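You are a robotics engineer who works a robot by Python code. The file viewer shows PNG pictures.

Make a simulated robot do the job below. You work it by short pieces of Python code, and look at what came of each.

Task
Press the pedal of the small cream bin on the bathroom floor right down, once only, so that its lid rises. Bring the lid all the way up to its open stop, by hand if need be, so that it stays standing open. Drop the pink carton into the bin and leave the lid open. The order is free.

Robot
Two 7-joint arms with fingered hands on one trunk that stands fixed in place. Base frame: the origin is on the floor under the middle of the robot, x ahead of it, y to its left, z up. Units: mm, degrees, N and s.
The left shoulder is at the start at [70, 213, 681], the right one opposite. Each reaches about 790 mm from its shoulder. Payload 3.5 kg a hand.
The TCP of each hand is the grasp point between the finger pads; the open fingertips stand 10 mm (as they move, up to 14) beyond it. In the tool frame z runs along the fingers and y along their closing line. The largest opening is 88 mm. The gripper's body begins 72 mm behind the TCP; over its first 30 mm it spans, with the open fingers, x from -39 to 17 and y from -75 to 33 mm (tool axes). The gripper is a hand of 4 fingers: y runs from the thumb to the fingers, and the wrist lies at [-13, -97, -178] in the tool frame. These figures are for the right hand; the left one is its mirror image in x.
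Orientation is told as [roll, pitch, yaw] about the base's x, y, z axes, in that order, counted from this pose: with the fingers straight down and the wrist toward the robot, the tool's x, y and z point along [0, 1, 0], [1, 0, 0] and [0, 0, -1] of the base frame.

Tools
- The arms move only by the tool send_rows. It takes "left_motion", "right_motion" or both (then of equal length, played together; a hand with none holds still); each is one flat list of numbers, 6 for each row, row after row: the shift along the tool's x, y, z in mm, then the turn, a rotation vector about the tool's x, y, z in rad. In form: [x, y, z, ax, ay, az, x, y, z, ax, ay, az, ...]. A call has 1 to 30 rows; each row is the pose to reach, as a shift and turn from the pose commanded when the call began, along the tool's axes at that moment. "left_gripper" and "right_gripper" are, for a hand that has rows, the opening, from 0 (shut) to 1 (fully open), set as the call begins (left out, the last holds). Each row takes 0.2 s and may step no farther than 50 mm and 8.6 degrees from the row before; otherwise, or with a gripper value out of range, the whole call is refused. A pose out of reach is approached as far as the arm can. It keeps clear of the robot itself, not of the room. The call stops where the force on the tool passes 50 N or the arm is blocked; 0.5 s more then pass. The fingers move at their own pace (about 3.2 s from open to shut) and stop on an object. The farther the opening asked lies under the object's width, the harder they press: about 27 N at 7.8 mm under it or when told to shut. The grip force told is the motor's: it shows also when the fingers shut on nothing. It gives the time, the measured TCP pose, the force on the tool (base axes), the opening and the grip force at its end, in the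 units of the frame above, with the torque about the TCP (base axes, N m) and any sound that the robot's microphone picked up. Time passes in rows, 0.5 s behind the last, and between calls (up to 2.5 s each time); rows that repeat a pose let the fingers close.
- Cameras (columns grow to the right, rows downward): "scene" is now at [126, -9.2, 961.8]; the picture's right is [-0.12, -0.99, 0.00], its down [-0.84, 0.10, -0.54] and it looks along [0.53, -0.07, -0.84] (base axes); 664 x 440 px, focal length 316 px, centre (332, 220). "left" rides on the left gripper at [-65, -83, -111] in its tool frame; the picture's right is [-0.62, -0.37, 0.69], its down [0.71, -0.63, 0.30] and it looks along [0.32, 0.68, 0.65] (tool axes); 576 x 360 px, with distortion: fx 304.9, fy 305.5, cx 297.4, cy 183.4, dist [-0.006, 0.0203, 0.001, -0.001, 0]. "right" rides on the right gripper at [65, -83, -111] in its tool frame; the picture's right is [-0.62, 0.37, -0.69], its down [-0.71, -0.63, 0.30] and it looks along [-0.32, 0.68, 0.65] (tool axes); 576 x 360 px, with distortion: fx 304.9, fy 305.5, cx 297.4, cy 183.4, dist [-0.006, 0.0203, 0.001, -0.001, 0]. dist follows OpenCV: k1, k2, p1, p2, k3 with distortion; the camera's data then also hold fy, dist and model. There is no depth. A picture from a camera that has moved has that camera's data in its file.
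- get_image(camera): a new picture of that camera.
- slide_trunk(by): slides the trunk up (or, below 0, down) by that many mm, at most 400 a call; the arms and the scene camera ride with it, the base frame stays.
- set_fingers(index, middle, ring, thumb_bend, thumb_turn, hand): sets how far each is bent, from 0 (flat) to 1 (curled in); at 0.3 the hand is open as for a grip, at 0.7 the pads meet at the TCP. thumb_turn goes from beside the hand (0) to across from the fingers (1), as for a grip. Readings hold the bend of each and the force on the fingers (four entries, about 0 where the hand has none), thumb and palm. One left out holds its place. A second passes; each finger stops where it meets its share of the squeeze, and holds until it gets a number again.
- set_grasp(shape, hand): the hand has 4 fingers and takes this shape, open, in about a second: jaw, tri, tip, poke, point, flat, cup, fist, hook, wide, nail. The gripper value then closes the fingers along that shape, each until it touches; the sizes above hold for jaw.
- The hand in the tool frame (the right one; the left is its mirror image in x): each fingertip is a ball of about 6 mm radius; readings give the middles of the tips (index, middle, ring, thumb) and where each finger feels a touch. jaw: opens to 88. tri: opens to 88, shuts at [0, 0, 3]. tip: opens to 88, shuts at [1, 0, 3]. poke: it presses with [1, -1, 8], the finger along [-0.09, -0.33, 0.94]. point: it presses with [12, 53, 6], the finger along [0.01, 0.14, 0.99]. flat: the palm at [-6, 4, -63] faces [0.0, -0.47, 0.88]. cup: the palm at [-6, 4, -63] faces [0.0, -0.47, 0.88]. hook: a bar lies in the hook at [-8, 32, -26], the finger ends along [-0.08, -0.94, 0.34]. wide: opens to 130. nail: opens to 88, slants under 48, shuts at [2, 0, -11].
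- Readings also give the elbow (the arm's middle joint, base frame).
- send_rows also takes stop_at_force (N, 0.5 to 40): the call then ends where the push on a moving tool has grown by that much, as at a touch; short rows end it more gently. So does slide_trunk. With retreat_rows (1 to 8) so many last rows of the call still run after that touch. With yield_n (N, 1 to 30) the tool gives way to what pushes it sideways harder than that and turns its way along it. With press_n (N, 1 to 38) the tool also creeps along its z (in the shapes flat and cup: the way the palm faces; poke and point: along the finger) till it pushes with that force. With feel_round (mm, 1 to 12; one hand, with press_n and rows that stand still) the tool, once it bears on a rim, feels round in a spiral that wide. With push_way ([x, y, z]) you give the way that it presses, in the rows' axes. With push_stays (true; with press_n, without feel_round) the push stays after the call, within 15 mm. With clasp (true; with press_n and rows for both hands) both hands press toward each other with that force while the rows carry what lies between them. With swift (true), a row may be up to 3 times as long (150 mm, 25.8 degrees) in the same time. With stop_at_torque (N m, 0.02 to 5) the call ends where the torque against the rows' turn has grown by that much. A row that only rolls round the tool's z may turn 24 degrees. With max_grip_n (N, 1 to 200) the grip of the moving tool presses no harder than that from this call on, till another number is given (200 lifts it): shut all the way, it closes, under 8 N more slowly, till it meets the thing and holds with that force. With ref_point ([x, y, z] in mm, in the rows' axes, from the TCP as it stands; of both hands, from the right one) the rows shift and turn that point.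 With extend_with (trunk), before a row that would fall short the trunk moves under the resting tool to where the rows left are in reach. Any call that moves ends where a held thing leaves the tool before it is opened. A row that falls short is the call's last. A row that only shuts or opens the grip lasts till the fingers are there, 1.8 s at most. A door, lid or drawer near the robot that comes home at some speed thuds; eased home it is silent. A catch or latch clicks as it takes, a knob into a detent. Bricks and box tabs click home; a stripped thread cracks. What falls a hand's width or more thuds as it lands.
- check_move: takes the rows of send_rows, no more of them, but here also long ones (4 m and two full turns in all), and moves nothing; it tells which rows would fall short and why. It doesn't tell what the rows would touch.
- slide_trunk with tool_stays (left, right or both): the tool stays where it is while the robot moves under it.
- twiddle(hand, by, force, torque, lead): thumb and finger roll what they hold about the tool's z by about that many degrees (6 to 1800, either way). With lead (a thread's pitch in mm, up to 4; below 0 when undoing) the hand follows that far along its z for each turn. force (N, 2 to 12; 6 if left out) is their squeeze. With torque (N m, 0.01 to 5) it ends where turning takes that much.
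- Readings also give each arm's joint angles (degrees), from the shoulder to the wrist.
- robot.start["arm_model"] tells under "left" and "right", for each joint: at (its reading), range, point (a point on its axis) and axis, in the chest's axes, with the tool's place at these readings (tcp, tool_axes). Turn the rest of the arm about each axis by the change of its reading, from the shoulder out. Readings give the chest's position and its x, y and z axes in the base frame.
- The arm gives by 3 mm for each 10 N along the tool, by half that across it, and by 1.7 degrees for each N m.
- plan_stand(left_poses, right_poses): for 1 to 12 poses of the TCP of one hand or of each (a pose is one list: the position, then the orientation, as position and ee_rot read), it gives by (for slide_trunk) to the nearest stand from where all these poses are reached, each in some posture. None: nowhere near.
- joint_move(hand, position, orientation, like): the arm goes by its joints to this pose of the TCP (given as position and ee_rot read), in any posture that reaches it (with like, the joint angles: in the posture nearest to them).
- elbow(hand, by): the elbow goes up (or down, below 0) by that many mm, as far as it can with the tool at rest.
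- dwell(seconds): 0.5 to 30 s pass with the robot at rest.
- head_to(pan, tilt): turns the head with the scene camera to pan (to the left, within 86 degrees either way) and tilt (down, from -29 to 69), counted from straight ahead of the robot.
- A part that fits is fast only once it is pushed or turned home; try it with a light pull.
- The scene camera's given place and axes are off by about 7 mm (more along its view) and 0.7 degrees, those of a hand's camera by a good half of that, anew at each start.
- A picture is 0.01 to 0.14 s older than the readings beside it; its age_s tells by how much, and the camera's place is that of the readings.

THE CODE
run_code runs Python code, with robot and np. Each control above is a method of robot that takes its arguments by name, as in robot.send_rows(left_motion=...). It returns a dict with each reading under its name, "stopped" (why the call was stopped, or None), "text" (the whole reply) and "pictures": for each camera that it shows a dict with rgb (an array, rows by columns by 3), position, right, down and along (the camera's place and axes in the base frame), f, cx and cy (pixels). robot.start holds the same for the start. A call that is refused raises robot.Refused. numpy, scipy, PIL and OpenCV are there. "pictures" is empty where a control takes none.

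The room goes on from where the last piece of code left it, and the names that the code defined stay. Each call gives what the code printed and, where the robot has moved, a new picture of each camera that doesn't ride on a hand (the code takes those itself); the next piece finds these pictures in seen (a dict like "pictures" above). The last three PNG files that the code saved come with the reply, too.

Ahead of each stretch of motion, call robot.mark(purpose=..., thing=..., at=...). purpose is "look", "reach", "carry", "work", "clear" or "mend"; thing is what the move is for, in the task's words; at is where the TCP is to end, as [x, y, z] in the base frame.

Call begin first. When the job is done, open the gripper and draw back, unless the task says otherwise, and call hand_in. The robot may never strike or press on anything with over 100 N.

Request:
begin()

```text
The code runs in /workdir/runs/start0.
time_s: 0.0
left_position: [470.2, 216.5, 608.2]
left_ee_rot: [0.0, 0.1, 0.0]
left_ft_force: [-0.7, 0.4, -0.3]
left_torque: [-0.01, -0.02, 0.03]
left_width: 87.7
left_finger_force: 0.0
left_shape: jaw
left_bend: [0.3, 0.3, 0.3, 0.3, 0.97]
left_finger forces: [0.0, 0.1, 0.0, 0.0, 0.0, 0.0]
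left_fingertips: [[-5.3, 48.6, 2.3], [9.2, 50.0, 2.4], [23.1, 50.2, 0.1], [-0.2, -50.2, 1.1]]
left_joint angles: [168.8, -16.3, -18.8, 125.4, -25.0, -8.4, 2.9]
left_elbow: [154.3, 138.3, 955.7]
right_position: [524.5, -165.1, 600.1]
right_ee_rot: [0.0, 0.2, 0.1]
right_ft_force: [-0.4, 0.6, -1.5]
right_torque: [-0.02, 0.01, -0.02]
right_width: 87.5
right_finger_force: 0.0
right_shape: jaw
right_bend: [0.3, 0.3, 0.3, 0.3, 0.97]
right_finger forces: [0.1, 0.0, 0.1, 0.1, 0.0, 0.0]
right_fingertips: [[4.8, 49.2, 2.0], [-9.4, 49.6, 2.7], [-22.4, 50.0, 0.7], [0.0, -49.3, 1.0]]
right_joint angles: [162.0, 0.4, 8.4, 113.9, 7.2, -11.2, 3.0]
right_elbow: [190.9, -210.6, 952.8]
trunk travel left (down, up): [-244.0, 596.0]
chest position: [1.3, -0.7, 680.9]
chest axes: [[1.0, 0.0002, -0.0025], [-0.0002, 1.0, 0.0001], [0.0025, -0.0001, 1.0]]
head pan, tilt: [-7.0, 57.3]
at 0 s; pictures: scene
```

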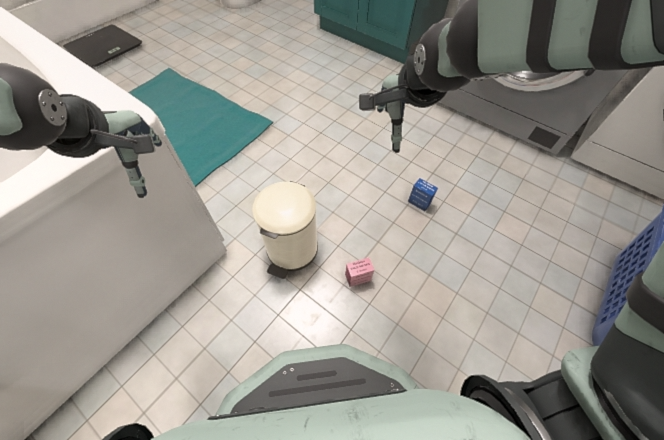

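```python
from PIL import Image
import cv2, json
print(robot.start.keys())
print(robot.start['arm_model'])
s=robot.get_image(camera='scene')
print(s['text'])
P0=s['pictures']['scene']
print({k:v for k,v in P0.items() if k!='rgb'})
def crop(p,box,k,name):
    im=Image.fromarray(p['rgb']).crop(box); im=im.resize((im.width*k,im.height*k),Image.BICUBIC); im.save(name)
crop(P0,(230,160,400,310),6,'a.png')
L0=robot.get_image(camera='left')['pictures']['left']; R0=robot.get_image(camera='right')['pictures']['right']
Image.fromarray(L0['rgb']).resize((1152,720)).save('l.png');Image.fromarray(R0['rgb']).resize((1152,720)).save('r.png')
print({k:v for k,v in L0.items() if k!='rgb'})
print({k:v for k,v in R0.items() if k!='rgb'})
```

```text
dict_keys(['stopped', 'text', 'time_s', 'left_position', 'left_ee_rot', 'left_ft_force', 'left_torque', 'left_width', 'left_finger_force', 'left_shape', 'left_bend', 'left_finger forces', 'left_fingertips', 'left_joint angles', 'left_elbow', 'right_position', 'right_ee_rot', 'right_ft_force', 'right_torque', 'right_width', 'right_finger_force', 'right_shape', 'right_bend', 'right_finger forces', 'right_fingertips', 'right_joint angles', 'right_elbow', 'trunk travel left (down, up)', 'chest position', 'chest axes', 'head pan, tilt', 'pictures', 'arm_model'])
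{'left': {'at': [168.76, -16.33, -18.8, 125.4, -24.96, -8.37, 2.9], 'range': [[-66.0, 170.0], [-23.0, 147.0], [-147.0, 147.0], [2.0, 144.0], [-84.0, 84.0], [-115.0, 115.0], [-172.0, 172.0]], 'point': [[68.3, 145.5, 0.3], [68.3, 212.9, 0.3], [84.6, 188.1, 83.7], [150.2, 139.0, 275.5], [317.6, 229.5, 158.4], [369.2, 228.9, 107.8], [402.5, 228.9, 64.0]], 'axis': [[0.0, -1.0, 0.0001], [-0.9813, 0.0, 0.1924], [-0.1846, 0.281, -0.9418], [-0.2651, 0.9085, 0.3231], [0.6987, -0.0499, 0.7136], [-0.04, -0.9987, -0.0306], [-0.605, -0.0002, 0.7962]], 'slides': [False, False, False, False, False, False, False], 'tcp': [466.8, 216.4, -69.6], 'tool_axes': [[-0.0003, 1.0, 0.0], [1.0, 0.0003, 0.004], [0.004, 0.0, -1.0]]}, 'right': {'at': [161.97, 0.43, 8.38, 113.87, 7.24, -11.25, 3.03], 'range': [[-66.0, 170.0], [-23.0, 147.0], [-147.0, 147.0], [2.0, 144.0], [-84.0, 84.0], [-115.0, 115.0], [-172.0, 172.0]], 'point': [[68.3, -145.3, 0.3], [68.3, -212.8, 0.3], [95.5, -213.5, 84.6], [186.1, -210.8, 272.4], [368.6, -179.1, 147.4], [422.7, -178.4, 99.4], [456.0, -178.4, 55.6]], 'axis': [[0.0, -1.0, 0.0001], [0.9517, 0.0, -0.3071], [0.3071, -0.0074, 0.9517], [-0.1364, 0.9893, 0.0517], [-0.6619, -0.0522, -0.7478], [0.0424, -0.9986, 0.0321], [0.605, 0.0001, -0.7963]], 'slides': [False, False, False, False, False, False, False], 'tcp': [520.3, -165.8, -78.0], 'tool_axes': [[-0.0002, 1.0, -0.0001], [1.0, 0.0002, 0.0039], [0.0039, -0.0001, -1.0]]}}
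taken
{'position': array([126. ,  -9.2, 961.8]), 'right': array([-1.221e-01, -9.925e-01,  2.000e-04]), 'down': array([-0.8366,  0.1028, -0.5381]), 'along': array([ 0.5341, -0.0659, -0.8429]), 'f': 315.8, 'cx': 332.0, 'cy': 220.0, 'age_s': 0.049}
{'position': array([388.2, 151.2, 719.2]), 'right': array([-0.3686, -0.6203, -0.6923]), 'down': array([-0.6305,  0.7142, -0.3042]), 'along': array([ 0.6831,  0.3243, -0.6543]), 'f': 304.9, 'cx': 297.4, 'cy': 183.4, 'fy': 305.5, 'dist': array([-0.006 ,  0.0203,  0.001 , -0.001 ,  0.    ]), 'model': 'radial', 'age_s': 0.045}
{'position': array([ 440.3, -100.7,  712.1]), 'right': array([ 0.3703, -0.6196,  0.6921]), 'down': array([-0.6291, -0.7154, -0.304 ]), 'along': array([ 0.6835, -0.3228, -0.6547]), 'f': 304.9, 'cx': 297.4, 'cy': 183.4, 'fy': 305.5, 'dist': array([-0.006 ,  0.0203,  0.001 , -0.001 ,  0.    ]), 'model': 'radial', 'age_s': 0.045}
at 0 s; pictures: a.png, l.png, r.png
```

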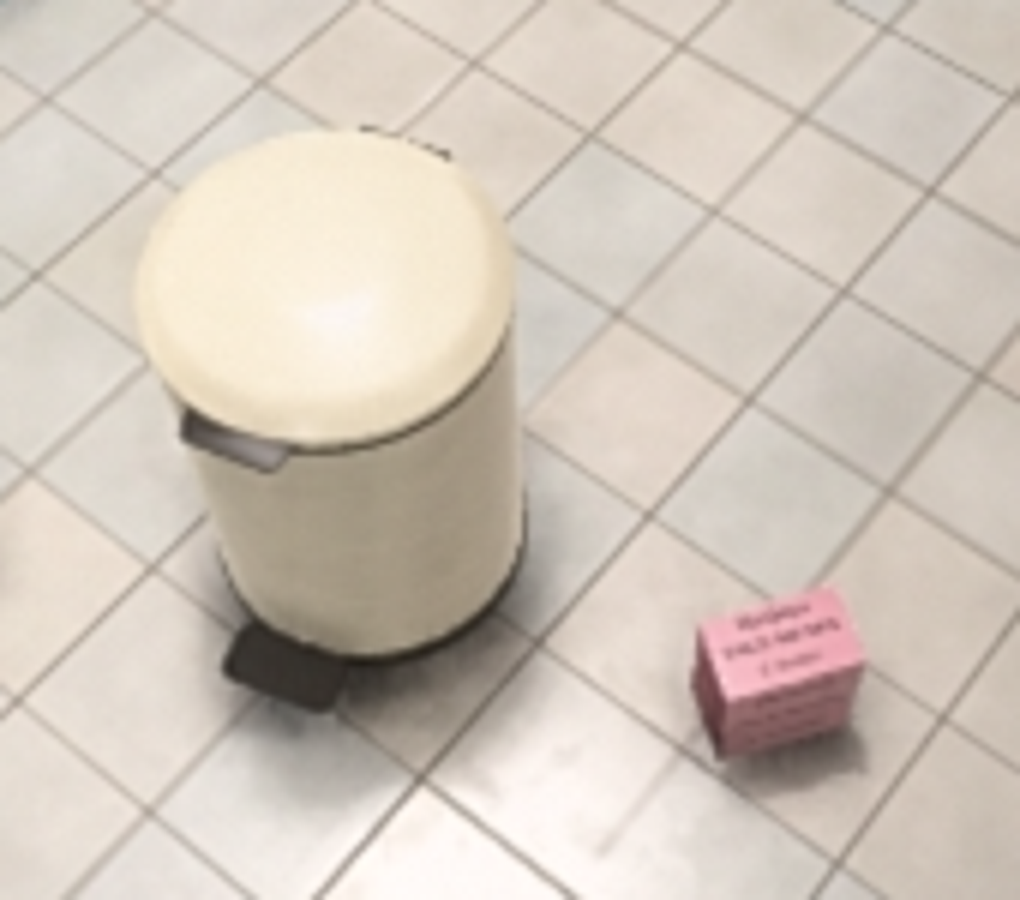

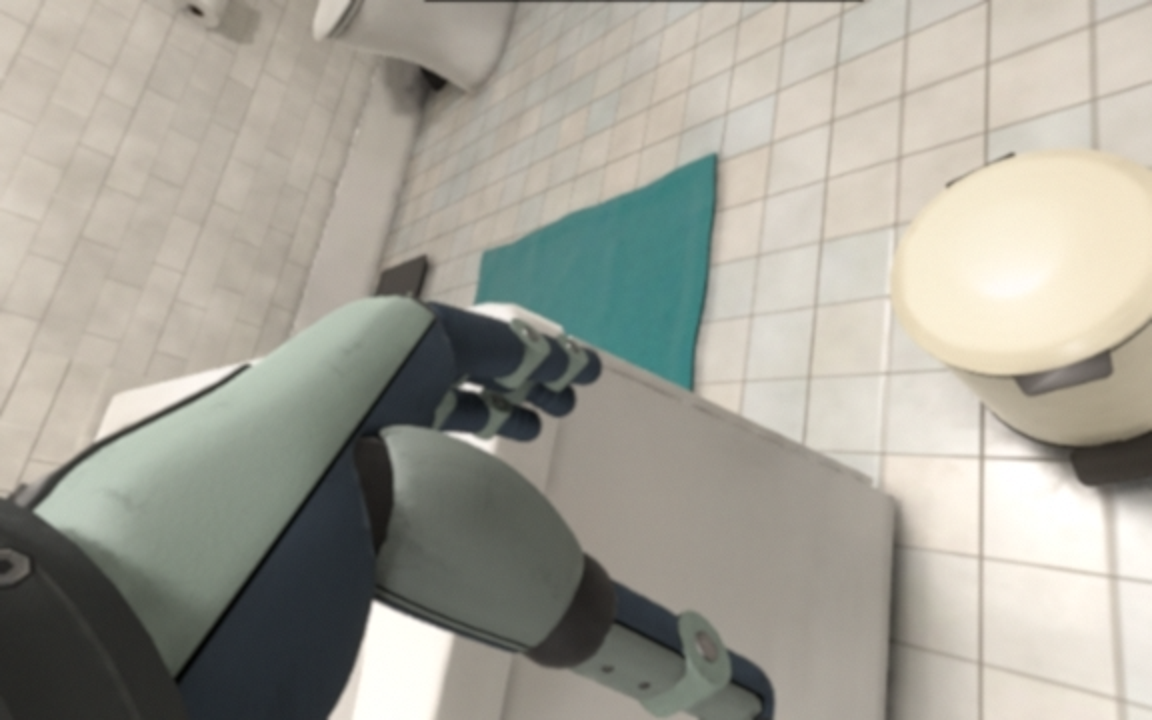

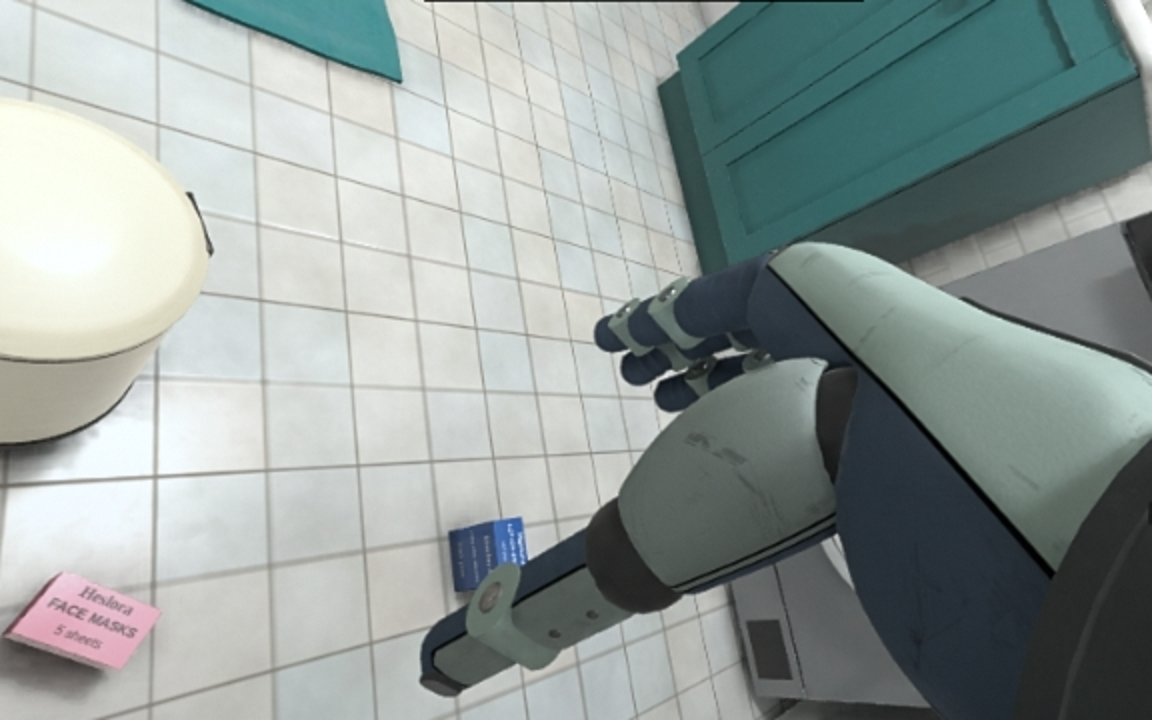

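```python
np.set_printoptions(precision=1,suppress=True)
def ray(p,u,v):
    if 'dist' in p:
        K=np.array([[p['f'],0,p['cx']],[0,p['fy'],p['cy']],[0,0,1.]])
        x,y=cv2.undistortPoints(np.array([[[u,v]]],float),K,np.array(p['dist']))[0,0]
    else:
        x,y=(u-p['cx'])/p['f'],(v-p['cy'])/p['f']
    d=x*np.array(p['right'])+y*np.array(p['down'])+np.array(p['along'])
    return np.array(p['position'],float),d/np.linalg.norm(d)
def onz(p,u,v,z):
    o,d=ray(p,u,v); return o+d*(z-o[2])/d[2]
def tri(*obs):
    A=np.zeros((3,3));b=np.zeros(3);rs=[ray(*o) for o in obs]
    for o,d in rs:
        M=np.eye(3)-np.outer(d,d);A+=M;b+=M@o
    X=np.linalg.solve(A,b)
    return X,[round(float(np.linalg.norm(np.cross(X-o,d))),1) for o,d in rs]
def proj(p,X):
    X=np.atleast_2d(X)-np.array(p['position']); 
    c=np.stack([X@np.array(p['right']),X@np.array(p['down']),X@np.array(p['along'])],1)
    if 'dist' in p:
        K=np.array([[p['f'],0,p['cx']],[0,p['fy'],p['cy']],[0,0,1.]])
        return cv2.projectPoints(c,np.zeros(3),np.zeros(3),K,np.array(p['dist']))[0][:,0]
    return np.stack([p['cx']+p['f']*c[:,0]/c[:,2],p['cy']+p['f']*c[:,1]/c[:,2]],1)
S=lambda X,Y:(P0,230+X/6,160+Y/6)
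Lc=lambda X,Y:(L0,X/2,Y/2)
Rc=lambda X,Y:(R0,X/2,Y/2)
print('tabL',tri(S(181,437),Lc(1027,394)))
print('tabR',tri(S(273,473),Lc(1112,372)))
print('hingeL',tri(S(362,127),Lc(947,183),Rc(190,192)))
print('hingeR',tri(S(451,153),Lc(1013,153),Rc(214,252)))
print('pedalL',tri(S(222,668),Lc(1080,484)))
for n,a,b in [('c1',(697,622),(62,572)),('c2',(832,587),(161,612)),('c3',(866,659),(120,671)),('c4',(727,699),(5,636))]:
    print(n,tri(S(*a),Rc(*b)))
print('carton bottom',onz(*S(722,759),0),onz(*S(846,725),0),onz(*S(692,686),0))
for z in (0,15,30): print(z,[onz(*S(*q),z) for q in [(222,668),(325,713),(350,665),(250,622)]])
print('base',[onz(*S(*q),0) for q in [(218,560),(370,662),(470,635),(527,540)]])
print('tub',onz(P0,226,252,0),onz(P0,25,440,0),onz(*Lc(893,497),0),onz(*Lc(890,719),0))
print('blue',onz(P0,422,208,0))
crop(P0,(0,0,664,440),2,'a.png')
crop(L0,(430,60,576,260),6,'l.png')
```

```text
tabL (array([535.5, 119.2, 289.3]), [1.3, 1.3])
tabR (array([517.3,  82.5, 284. ]), [0.8, 0.8])
hingeL (array([712. ,  32.4, 257.8]), [7.3, 6.5, 4.6])
hingeR (array([691.9,  -8.3, 255.5]), [7.7, 7.1, 5.1])
pedalL (array([522.8, 135.7,  90.2]), [0.5, 0.5])
c1 (array([ 512.5, -105.9,   99.5]), [6.4, 6.4])
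c2 (array([ 524.7, -176.6,   98.4]), [6.7, 6.7])
c3 (array([ 481.9, -184.4,  104.5]), [6.3, 6.3])
c4 (array([ 467.6, -113.2,  107.5]), [6.2, 6.2])
carton bottom [ 478.9 -111.7    0. ] [ 489.6 -180.6    0. ] [ 521.8 -101.9    0. ]
0 [array([563.5, 151.1,   0. ]), array([530.6,  96.4,   0. ]), array([556.8,  81.7,   0. ]), array([589.2, 135.4,  -0. ])]
15 [array([556.7, 148.6,  15. ]), array([524.3,  94.8,  15. ]), array([550. ,  80.3,  15. ]), array([581.9, 133.2,  15. ])]
30 [array([549.9, 146.1,  30. ]), array([518. ,  93.1,  30. ]), array([543.3,  78.9,  30. ]), array([574.7, 130.9,  30. ])]
base [array([629.7, 152.6,   0. ]), array([557.2,  70.8,   0. ]), array([566.5,  15.2,   0. ]), array([621. , -21.7,   0. ])]
tub [651.4 288.3   0. ] [181.3 757.2   0. ] [638.6 268.6   0. ] [476.7 419.9   0. ]
blue [ 747.1 -421.6    0. ]
at 0 s; pictures: a.png, l.png
```

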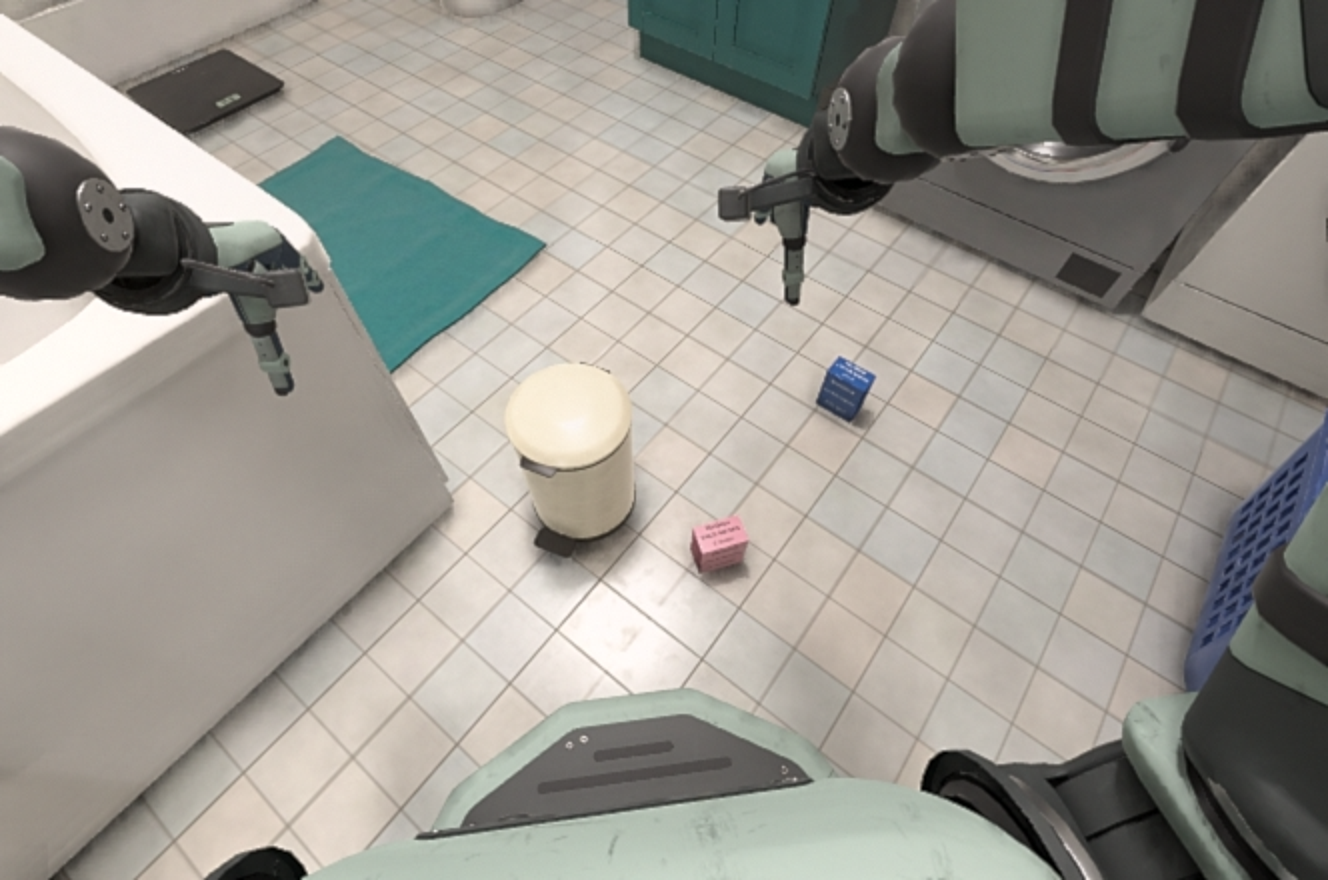

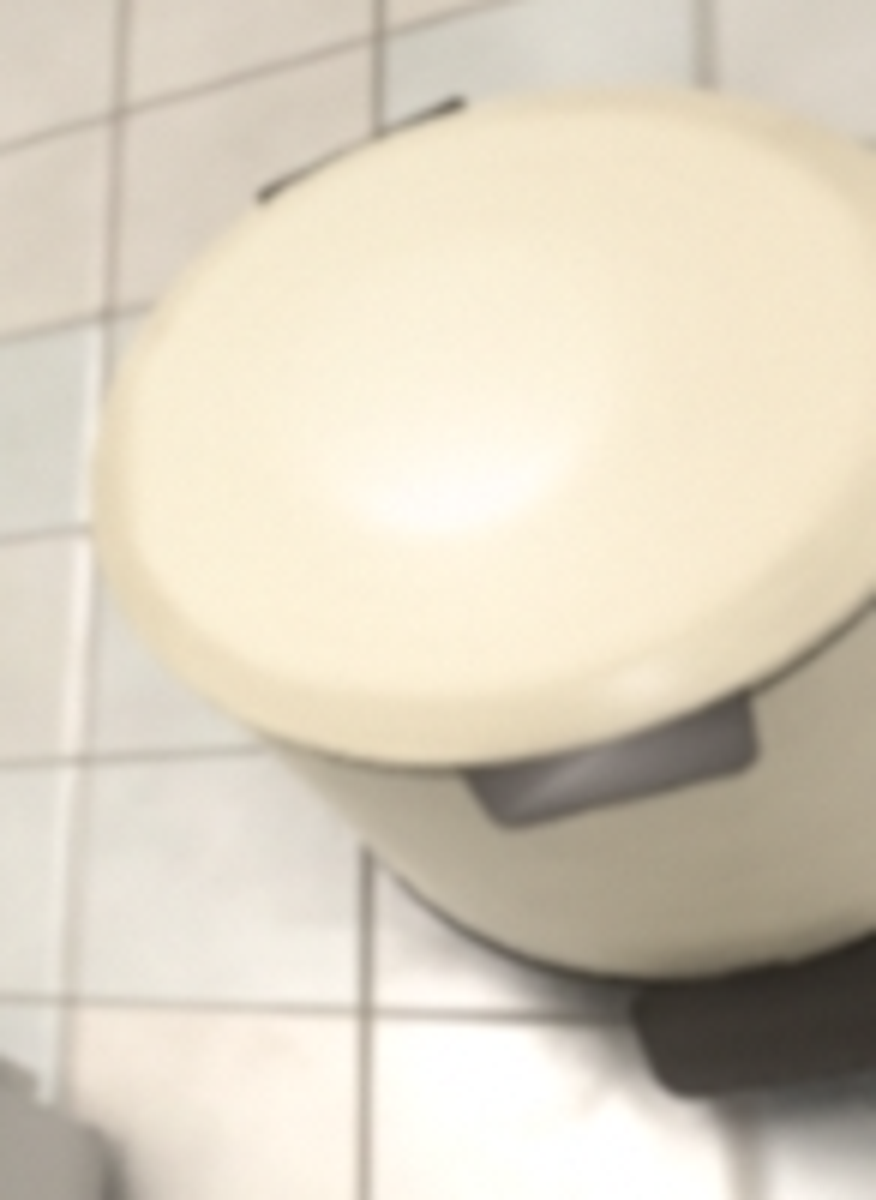

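```python
def ortho(p,x0=200,x1=1300,y0=-600,y1=500,z=0,res=1):
    xs=np.arange(x1,x0,-res);ys=np.arange(y1,y0,-res)
    X,Y=np.meshgrid(xs,ys,indexing='ij')
    pts=np.stack([X.ravel(),Y.ravel(),np.full(X.size,z)],1).astype(float)
    uv=projf(p,pts).reshape(len(xs),len(ys),2).astype(np.float32)
    return cv2.remap(p['rgb'],uv[...,0]-0.5,uv[...,1]-0.5,cv2.INTER_CUBIC)
def projf(p,X):
    X=np.atleast_2d(X)-np.array(p['position'])
    z=np.maximum(X@np.array(p['along']),1e-3);x=X@np.array(p['right'])/z;y=X@np.array(p['down'])/z
    if 'dist' in p:
        k1,k2,p1,p2,k3=p['dist'];r2=x*x+y*y;f=1+k1*r2+k2*r2*r2
        x,y=x*f+2*p1*x*y+p2*(r2+2*x*x),y*f+p1*(r2+2*y*y)+2*p2*x*y
    return np.stack([p['cx']+p['f']*x,p['cy']+p.get('fy',p['f'])*y],1)
for n,p in (('a',P0),('l',L0),('r',R0)):
    Image.fromarray(ortho(p)).save(n+'.png')
```

```text
at 0 s; pictures: a.png, l.png, r.png
```

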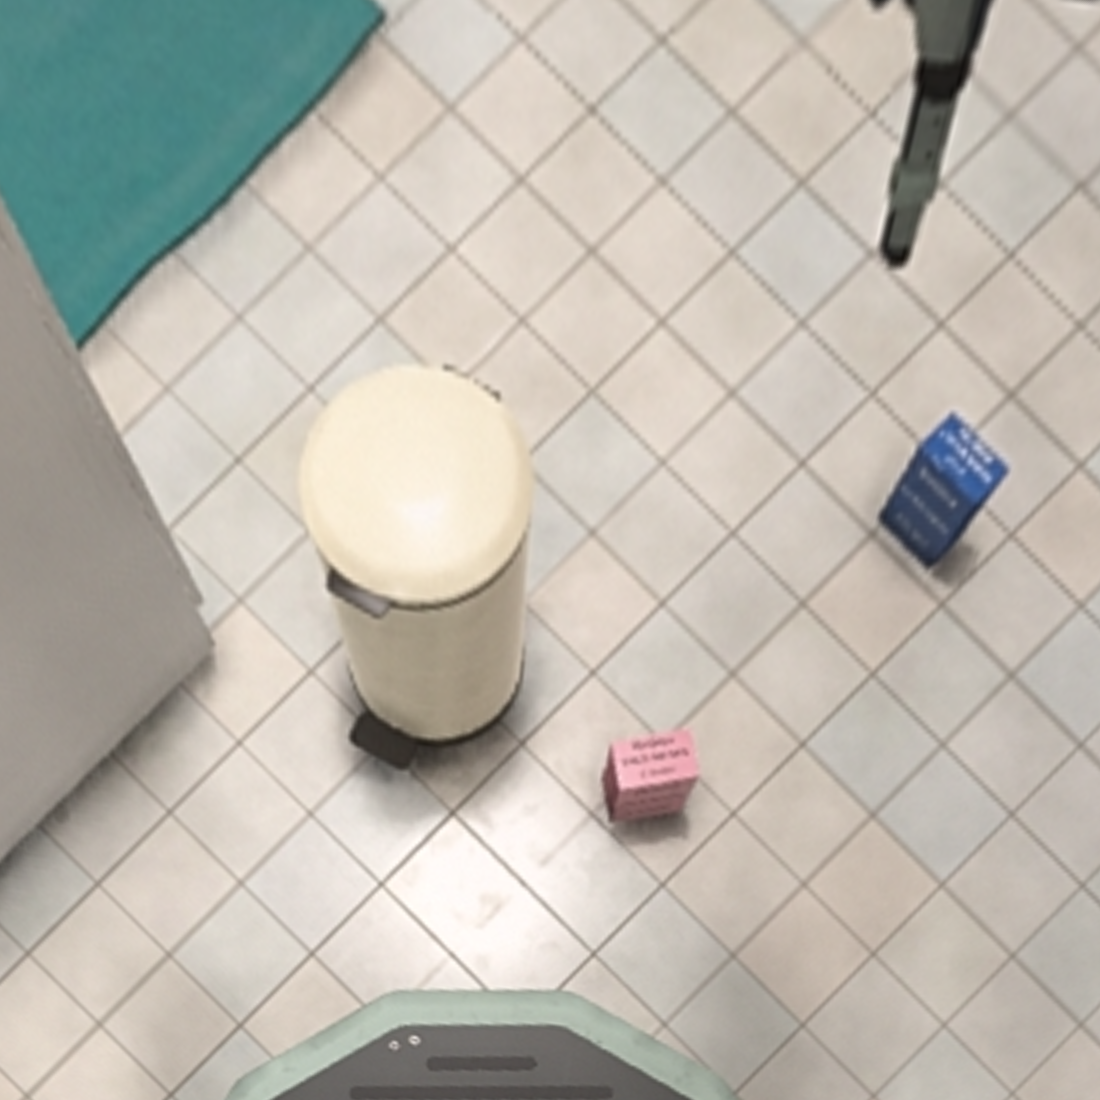

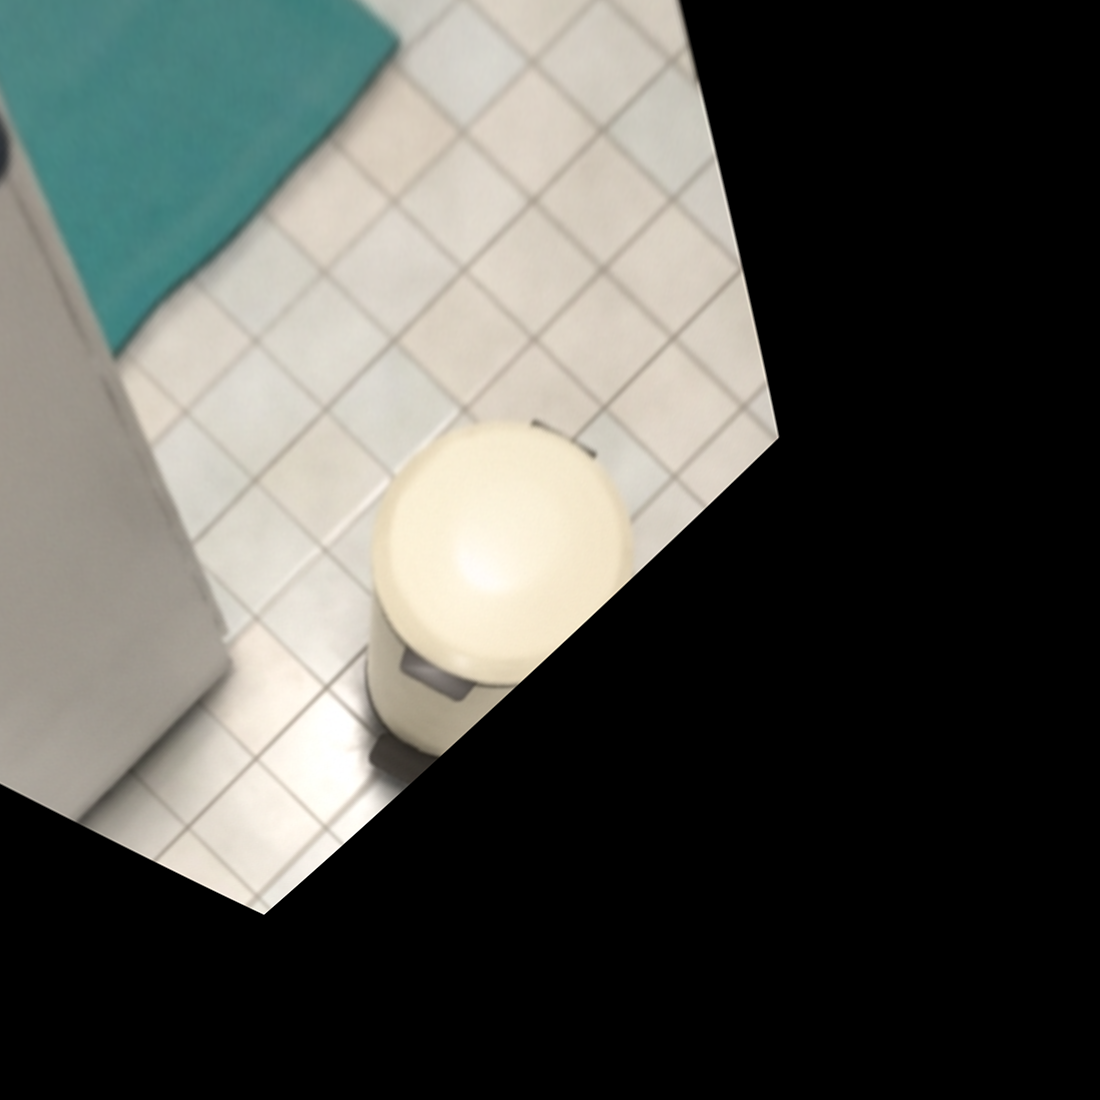

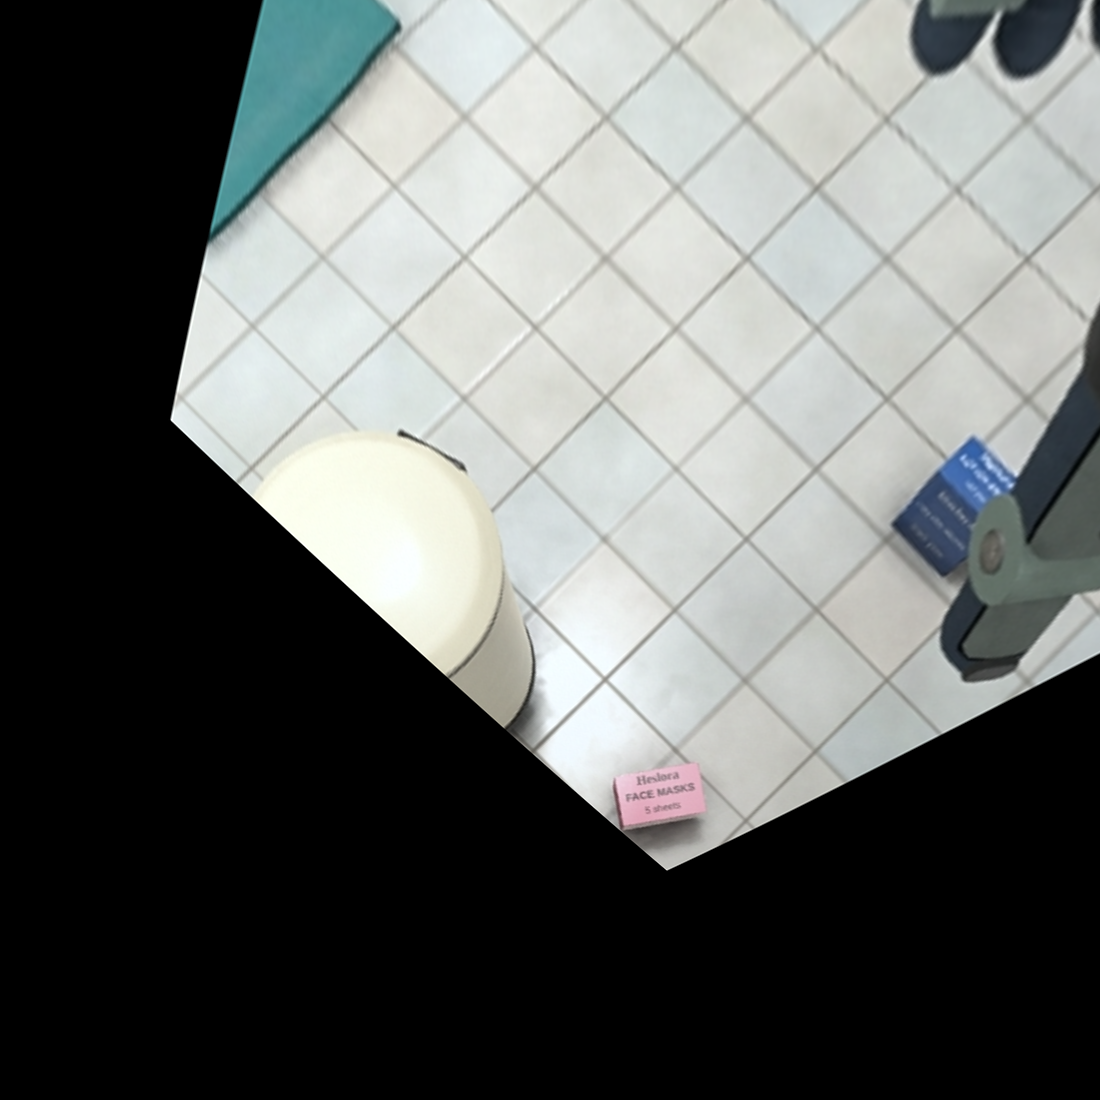

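```python
from scipy.spatial.transform import Rotation as Rot
from scipy.optimize import least_squares
from scipy import ndimage as ndi
def corr(p,c):
    q=dict(p);M=np.stack([p['right'],p['down'],p['along']],1)
    U,_,Vt=np.linalg.svd(M);M=U@Vt
    q['position']=np.array(p['position'])+M@c[:3]
    M=M@Rot.from_rotvec(np.radians(c[3:6])).as_matrix()
    q['right'],q['down'],q['along']=M.T
    return q
def node(g,ij):
    a=np.radians(g[2]);ij=np.atleast_2d(ij)
    xy=g[:2]+g[3]*ij@np.array([[np.cos(a),np.sin(a)],[-np.sin(a),np.cos(a)]])
    return np.c_[xy,np.zeros(len(xy))]
def detect(p,g,win=24,thr=2.0):
    x0,x1,y0,y1=100,1500,-900,700
    O=ortho(p,x0,x1,y0,y1).astype(np.float32);G=O.mean(2)
    ok=ndi.minimum_filter(((G>120)&(O.max(2)-O.min(2)<32)).astype(np.uint8),51)
    D=ndi.gaussian_filter(G,6)-ndi.gaussian_filter(G,1.5)
    k=np.eye(51,dtype=np.float32)/51
    A=cv2.filter2D(D,-1,k);B=cv2.filter2D(D,-1,k[::-1].copy());C=A+B
    out=[]
    for i in range(-12,13):
        for j in range(-12,13):
            X=node(g,[i,j])[0];r=int(x1-X[0]);c=int(y1-X[1])
            if r<win+2 or c<win+2 or r>G.shape[0]-win-2 or c>G.shape[1]-win-2: continue
            w=C[r-win:r+win+1,c-win:c+win+1];a,b=np.unravel_index(w.argmax(),w.shape)
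            if a in(0,2*win) or b in (0,2*win): continue
            r+=a-win;c+=b-win
            if not ok[r,c] or min(A[r,c],B[r,c])<thr: continue
            dr=0.5*(C[r-1,c]-C[r+1,c])/(C[r-1,c]-2*C[r,c]+C[r+1,c]);dc=0.5*(C[r,c-1]-C[r,c+1])/(C[r,c-1]-2*C[r,c]+C[r,c+1])
            uv=projf(p,[x1-r-dr,y1-c-dc,0])[0]
            out.append([i,j,*uv])
    return np.array(out)
g0=np.array([620,-104,45,100.])
views=[(0,P0,detect(P0,g0+[8,8,0,0])),(1,L0,detect(L0,g0+[-8,0,0,0])),(2,R0,detect(R0,g0))]
print([len(v[2]) for v in views])
extra=[]  # (cam, pic, X, uv, sigma)
def BA():
    sig=np.array([3.5,3.5,7,.45,.45,.45]+[2,2,4,.27,.27,.27]*2)
    def f(x):
        r=[x[4:]/sig]
        for k,p,o in views:
            e=(projf(corr(p,x[4+6*k:10+6*k]),node(x[:4],o[:,:2]))-o[:,2:]).ravel()/0.4
            r.append(np.sign(e)*np.sqrt(4*np.log1p(e*e/4)))
        for k,p,X,uv,sg in extra:
            r.append((projf(corr(p,x[4+6*k:10+6*k]),X)[0]-uv)/sg)
        return np.concatenate(r)
    so=least_squares(f,np.r_[g0,np.zeros(18)]);x=so.x
    sd=np.sqrt(np.diag(np.linalg.inv(so.jac.T@so.jac)))
    with np.printoptions(precision=2):
        print(x[:4],sd[:4]);print(x[4:].reshape(3,6))
    for k,p,o in views: print(k,len(o),np.median(np.linalg.norm(projf(corr(p,x[4+6*k:10+6*k]),node(x[:4],o[:,:2]))-o[:,2:],axis=1)))
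    return x[:4],x[4:].reshape(3,6)
g,CC=BA()
def meas():
    global Pc,Lp,Rp
    Pc,Lp,Rp=corr(P0,CC[0]),corr(L0,CC[1]),corr(R0,CC[2])
    S=lambda X,Y:(Pc,230+X/6,160+Y/6)
    Lc=lambda X,Y:(Lp,X/2,Y/2)
    Rc=lambda X,Y:(Rp,X/2,Y/2)
    print('tabL',tri(S(181,437),Lc(1027,396)))
    print('tabR',tri(S(273,473),Lc(1113,374)))
    print('hingeL',tri(S(362,127),Lc(947,183),Rc(190,192)))
    print('hingeR',tri(S(451,153),Lc(1013,153),Rc(214,252)))
    print('pedalL',tri(S(222,672),Lc(1080,484)))
    for n,a,b in [('c1',(697,622),(62,572)),('c2',(832,587),(161,612)),('c3',(866,659),(120,671)),('c4',(727,699),(5,636))]:
        print(n,tri(S(*a),Rc(*b)))
    print('carton bottom',onz(*S(722,759),0),onz(*S(846,725),0),onz(*S(692,686),0))
    for z in (0,15,30): print(z,[onz(*S(*q),z) for q in [(222,668),(325,713),(350,665),(250,622)]])
    print('base',[onz(*S(*q),0) for q in [(218,560),(370,662),(470,635),(527,540)]])
    print('tub',onz(Pc,226,252,0),onz(Pc,25,440,0),onz(*Lc(893,497),0),onz(*Lc(890,719),0))
meas()
```

```text
[114, 31, 53]
[ 621.19 -105.14   45.13   99.34] [1.84 1.78 0.17 0.26]
[[ 0.04  4.49 -1.23  0.02  0.68 -0.42]
 [-2.07 -2.4  -0.73  0.23 -0.38  0.09]
 [-1.67  0.8   1.45  0.19  0.09 -0.22]]
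0 114 0.18693066034518185
1 31 0.1313977412269215
2 53 0.11921508143006869
tabL (array([556.1, 117.6, 243.2]), [1.0, 1.0])
tabR (array([533.2,  77.7, 244.8]), [0.4, 0.4])
hingeL (array([716.5,  29.4, 251.2]), [0.6, 0.1, 0.6])
hingeR (array([697.1, -11.8, 247.5]), [0.8, 1.1, 0.3])
pedalL (array([546.2, 135.2,  16.4]), [0.0, 0.0])
c1 (array([ 513.3, -112.9,   88.1]), [0.5, 0.5])
c2 (array([ 527.3, -185.5,   82.2]), [0.8, 0.8])
c3 (array([ 483.6, -193.5,   88.5]), [0.5, 0.5])
c4 (array([ 467.9, -120.4,   95.5]), [0.4, 0.4])
carton bottom [ 473.  -124.5    0. ] [ 484.1 -193.5    0. ] [ 515.9 -114.6    0. ]
0 [array([556. , 137.6,   0. ]), array([523.5,  83.3,   0. ]), array([549.7,  68.6,   0. ]), array([581.6, 122. ,   0. ])]
15 [array([549.2, 135.4,  15. ]), array([517.2,  81.8,  15. ]), array([543. ,  67.4,  15. ]), array([574.4, 120. ,  15. ])]
30 [array([542.4, 133.1,  30. ]), array([510.9,  80.4,  30. ]), array([536.3,  66.2,  30. ]), array([567.2, 117.9,  30. ])]
base [array([621.8, 139. ,   0. ]), array([550.2,  57.7,   0. ]), array([559.8,   2.4,   0. ]), array([614.4, -34.5,   0. ])]
tub [642.5 273.7   0. ] [175.  735.1   0. ] [647.2 271.    0. ] [484.4 423.4   0. ]
at 0 s; pictures: none, as the robot has not moved
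```

```python
Rz0=np.array([[0,1,0],[1,0,0],[0,0,-1.]]).T
def Rm(rpy): return Rot.from_euler('xyz',rpy,degrees=True).as_matrix()@Rz0
def rpy(R): return Rot.from_matrix(R@Rz0.T).as_euler('xyz',degrees=True)
bc=np.array([632,51,0.]);ang=np.radians(-29);u=np.array([np.cos(ang),np.sin(ang),0]);w=np.array([-u[1],u[0],0]);ez=np.array([0,0,1.])
def draw(p,polys,box,k,name):
    im=np.array(Image.fromarray(p['rgb']).crop(box).resize(((box[2]-box[0])*k,(box[3]-box[1])*k),Image.BICUBIC))
    for P in polys:
        uv=((projf(p,np.array(P))-box[:2])*k)
        if len(uv)==1: cv2.circle(im,tuple(int(a) for a in uv[0]),4,(255,0,0),1)
        else: cv2.polylines(im,[np.int32(uv*16)],False,(255,0,0),1,cv2.LINE_AA,4)
    Image.fromarray(im).save(name)
circ=lambda c,r,z:[c+[r*np.cos(t),r*np.sin(t),z] for t in np.linspace(0,2*np.pi,60)]
polys=[circ(bc,85,0),circ(bc,85,245),[[645,272,0],[645,272,560],[245,670,560]],[bc-85*u+30*w+22*ez,bc-116*u+30*w+22*ez,bc-116*u-30*w+22*ez,bc-85*u-30*w+22*ez]]
draw(Pc,polys,(0,60,400,330),3,'a.png');draw(Lp,polys[:2]+polys[3:],(400,60,576,260),5,'l.png');draw(Rp,polys[:2],(0,30,150,250),5,'r.png')
RL=Rm([0,-3,-29]);tipL=np.array([-12,53,6.])
pl=bc-104*u+5*ez-RL@tipL
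print(pl)
r=robot.plan_stand(left_poses=[[*pl,0,-3,-29],[*(pl+[0,0,100]),0,-3,-29]],right_poses=[[498,-154,55,0,0,11],[630,50,260,0,0,11],[630,50,370,0,0,11],[700,10,390,0,-40,0]])
print(r['text'])
```

```text
[500.3 137.7   8.2]
by: -200.0
at 0 s; pictures: scene, a.png, l.png, r.png
```

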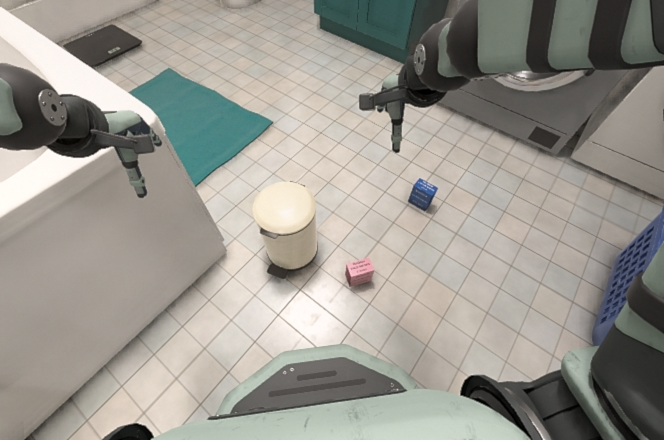

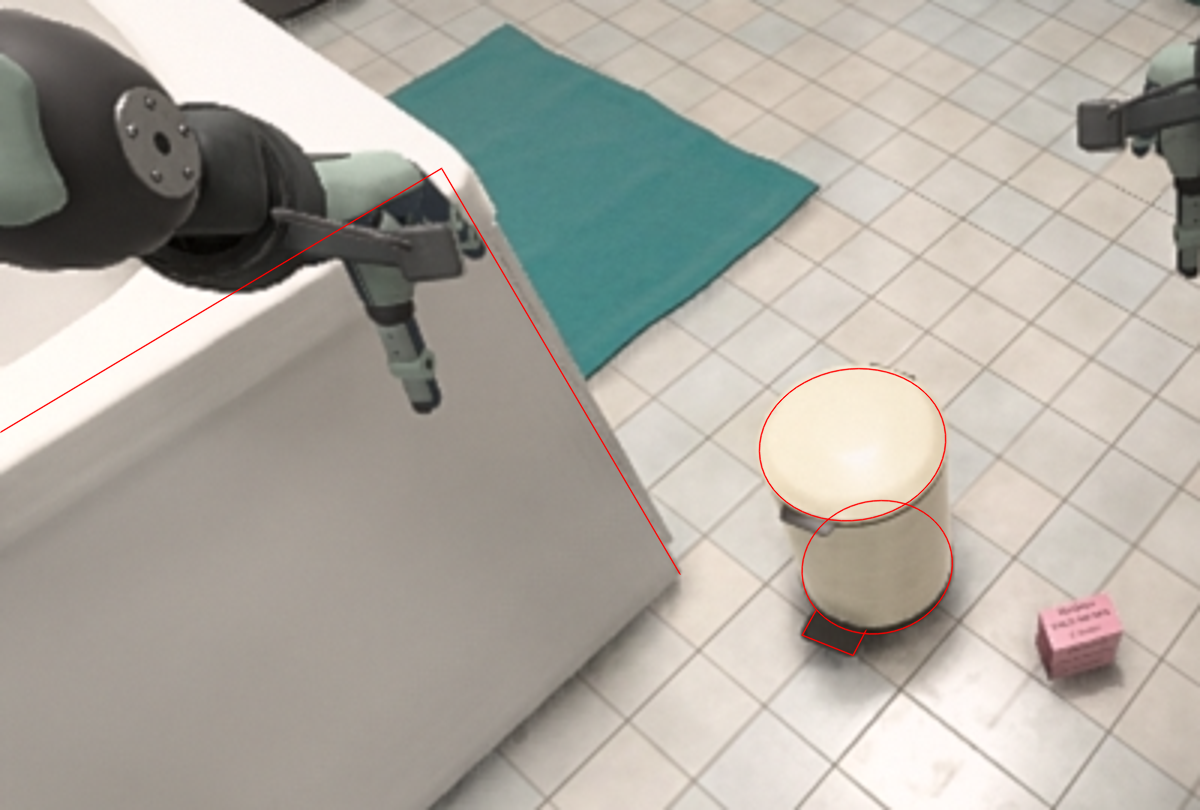

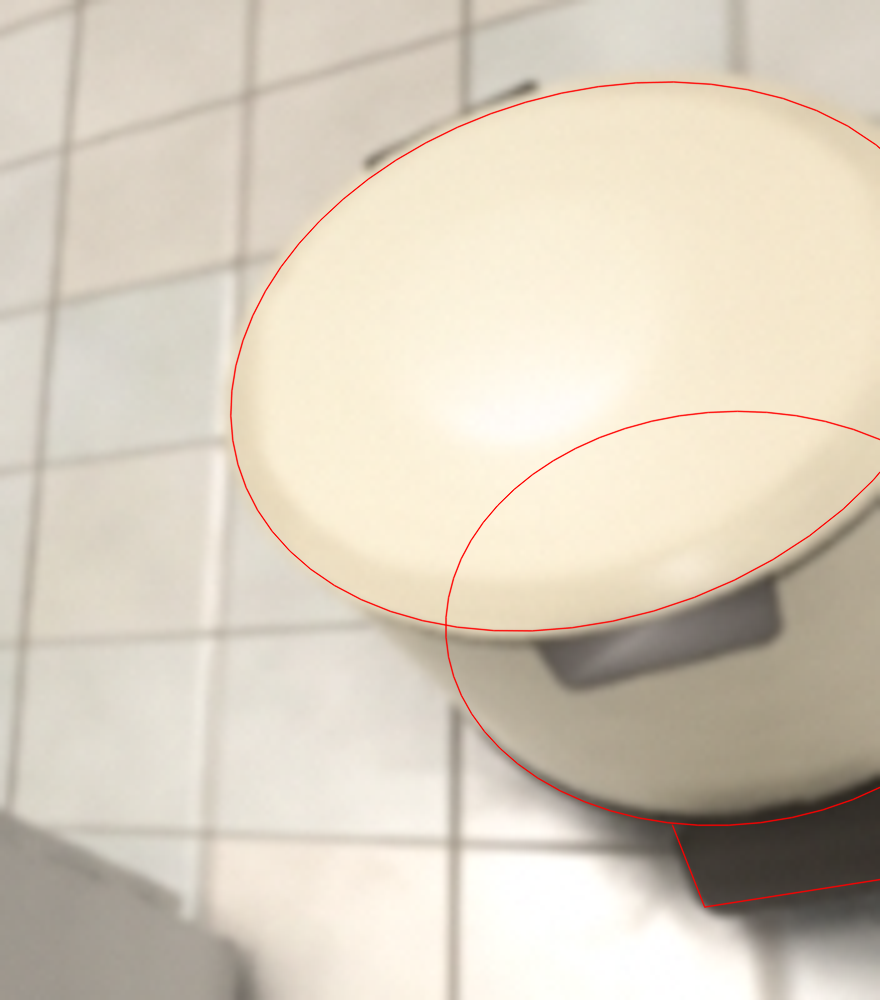

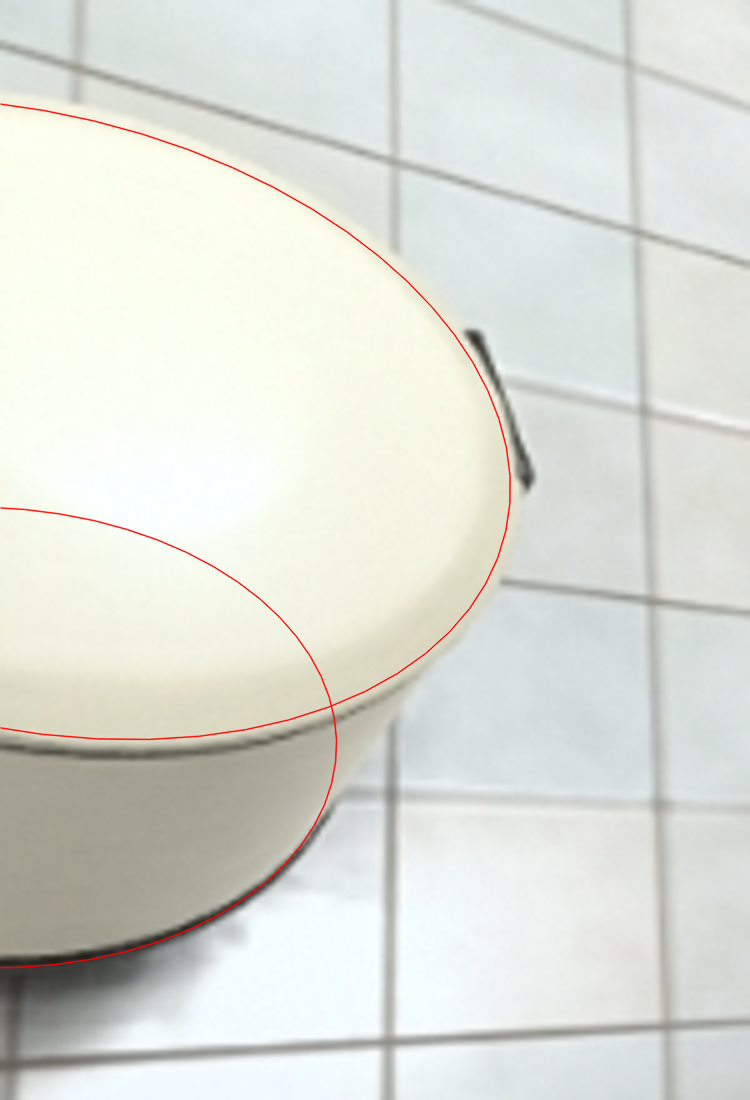

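```python
def show(r,hs=('left','right')):
    print('t',r['time_s'],'stopped',r['stopped'])
    for h in hs: print(h,*[f"{k}={r[h+'_'+k]}" for k in ('position','ee_rot','ft_force','torque','width','finger forces','fingertips','joint angles','elbow')],sep='\n  ')
    for l in r['text'].split('\n'):
        if not l.startswith(('left_','right_','time_s','chest axes','head')): print(l)
robot.mark(purpose='reach',thing='pedal of the cream bin',at=[470,216,383])
r=robot.slide_trunk(by=-225)
r=robot.set_grasp(shape='point',hand='left');print(r['text'])
cmd={h:(np.array(r[h+'_position'],float),Rm(r[h+'_ee_rot'])) for h in ('left','right')}
def rows(h,poses):
    p0,R0_=cmd[h];o=[]
    for p,R in poses: o+=list(R0_.T@(p-p0))+list(Rot.from_matrix(R0_.T@R).as_rotvec())
    return [float(a) for a in o]
def bez(pts,t):
    pts=[np.array(p,float) for p in pts]
    while len(pts)>1: pts=[a*(1-t)+b*t for a,b in zip(pts[:-1],pts[1:])]
    return pts[0]
def path(h,ctrl,R1,n,rfrac=1.0):
    p0,Ra=cmd[h];rv=Rot.from_matrix(Ra.T@R1).as_rotvec()
    T=np.linspace(0,1,200);B=np.array([bez([p0]+list(ctrl),t) for t in T]);s=np.r_[0,np.cumsum(np.linalg.norm(np.diff(B,axis=0),axis=1))+1e-9];s/=s[-1]
    o=[]
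    for i in range(1,n+1):
        t=i/n;e=0.25*t+0.75*(3*t*t-2*t**3)
        o.append((bez([p0]+list(ctrl),np.interp(e,s,T)),Ra@Rot.from_rotvec(rv*min(1,e/rfrac)).as_matrix()))
    return o
def go(check=False,left=None,right=None,**kw):
    a={h+'_motion':rows(h,P) for h,P in (('left',left),('right',right)) if P is not None}
    if check: return robot.check_move(**a)['text']
    r=robot.send_rows(**a,**kw)
    for h,P in (('left',left),('right',right)):
        if P is not None: cmd[h]=P[-1] if not r['stopped'] and 'press_n' not in kw else (np.array(r[h+'_position'],float),Rm(r[h+'_ee_rot']))
    return r
def pic(c): return robot.get_image(camera=c)['pictures'][c]
pa=bc-105*u+65*ez-RL@tipL
PL=path('left',[pa+[0,0,170]-25*u,pa],RL,12,0.8)
print(go(True,left=PL+[(pa-60*ez,RL)]))
P1,L1,R1=pic('scene'),pic('left'),pic('right')
crop(L1,(0,0,576,360),2,'l.png');crop(R1,(0,0,576,360),2,'r.png')
```

```text
time_s: 4.9
left_position: [470.3, 216.9, 384.3]
left_ee_rot: [0.0, 0.1, 0.0]
left_ft_force: [0.1, -0.5, -0.3]
left_torque: [-0.03, 0.01, -0.01]
left_width: 0.0
left_finger_force: 0.1
left_shape: point
left_bend: [0.28, 0.96, 0.96, 0.97, 0.6]
left_finger forces: [0.0, 0.1, 0.0, 0.1, 0.1, 0.0]
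left_fingertips: [[-11.6, 51.1, 2.1], [8.2, -6.4, -42.6], [20.9, -9.4, -46.4], [-16.1, 28.2, -21.8]]
left_joint angles: [168.6, -16.4, -18.9, 125.3, -25.1, -8.4, 3.0]
left_elbow: [152.7, 136.7, 730.5]
right_position: [522.7, -165.7, 374.8]
right_ee_rot: [0.0, 0.2, 0.1]
right_ft_force: [-0.5, 0.4, 1.1]
right_torque: [-0.02, -0.01, -0.02]
right_width: 87.8
right_finger_force: 0.1
right_shape: jaw
right_bend: [0.3, 0.3, 0.3, 0.3, 0.97]
right_finger forces: [0.0, 0.0, 0.1, 0.0, 0.0, 0.1]
right_fingertips: [[4.8, 49.2, 2.0], [-9.4, 49.6, 2.7], [-22.4, 50.0, 0.7], [0.0, -49.3, 1.0]]
right_joint angles: [161.9, 0.4, 8.4, 113.7, 7.3, -11.4, 3.0]
right_elbow: [188.4, -212.6, 727.7]
trunk travel left (down, up): [-19.0, 821.0]
chest position: [1.2, 0.2, 457.1]
chest axes: [[1.0, 0.0, -0.0025], [0.0, 1.0, 0.0001], [0.0025, -0.0001, 1.0]]
head pan, tilt: [-7.0, 57.3]
every row is in reach
left fingertips at the last pose, as now bent (base frame): [[538.0, 103.0, 9.0], [495.0, 149.0, 51.0], [499.0, 162.0, 56.0], [515.0, 111.0, 32.0]]
at 5 s; pictures: scene, l.png, r.png
```

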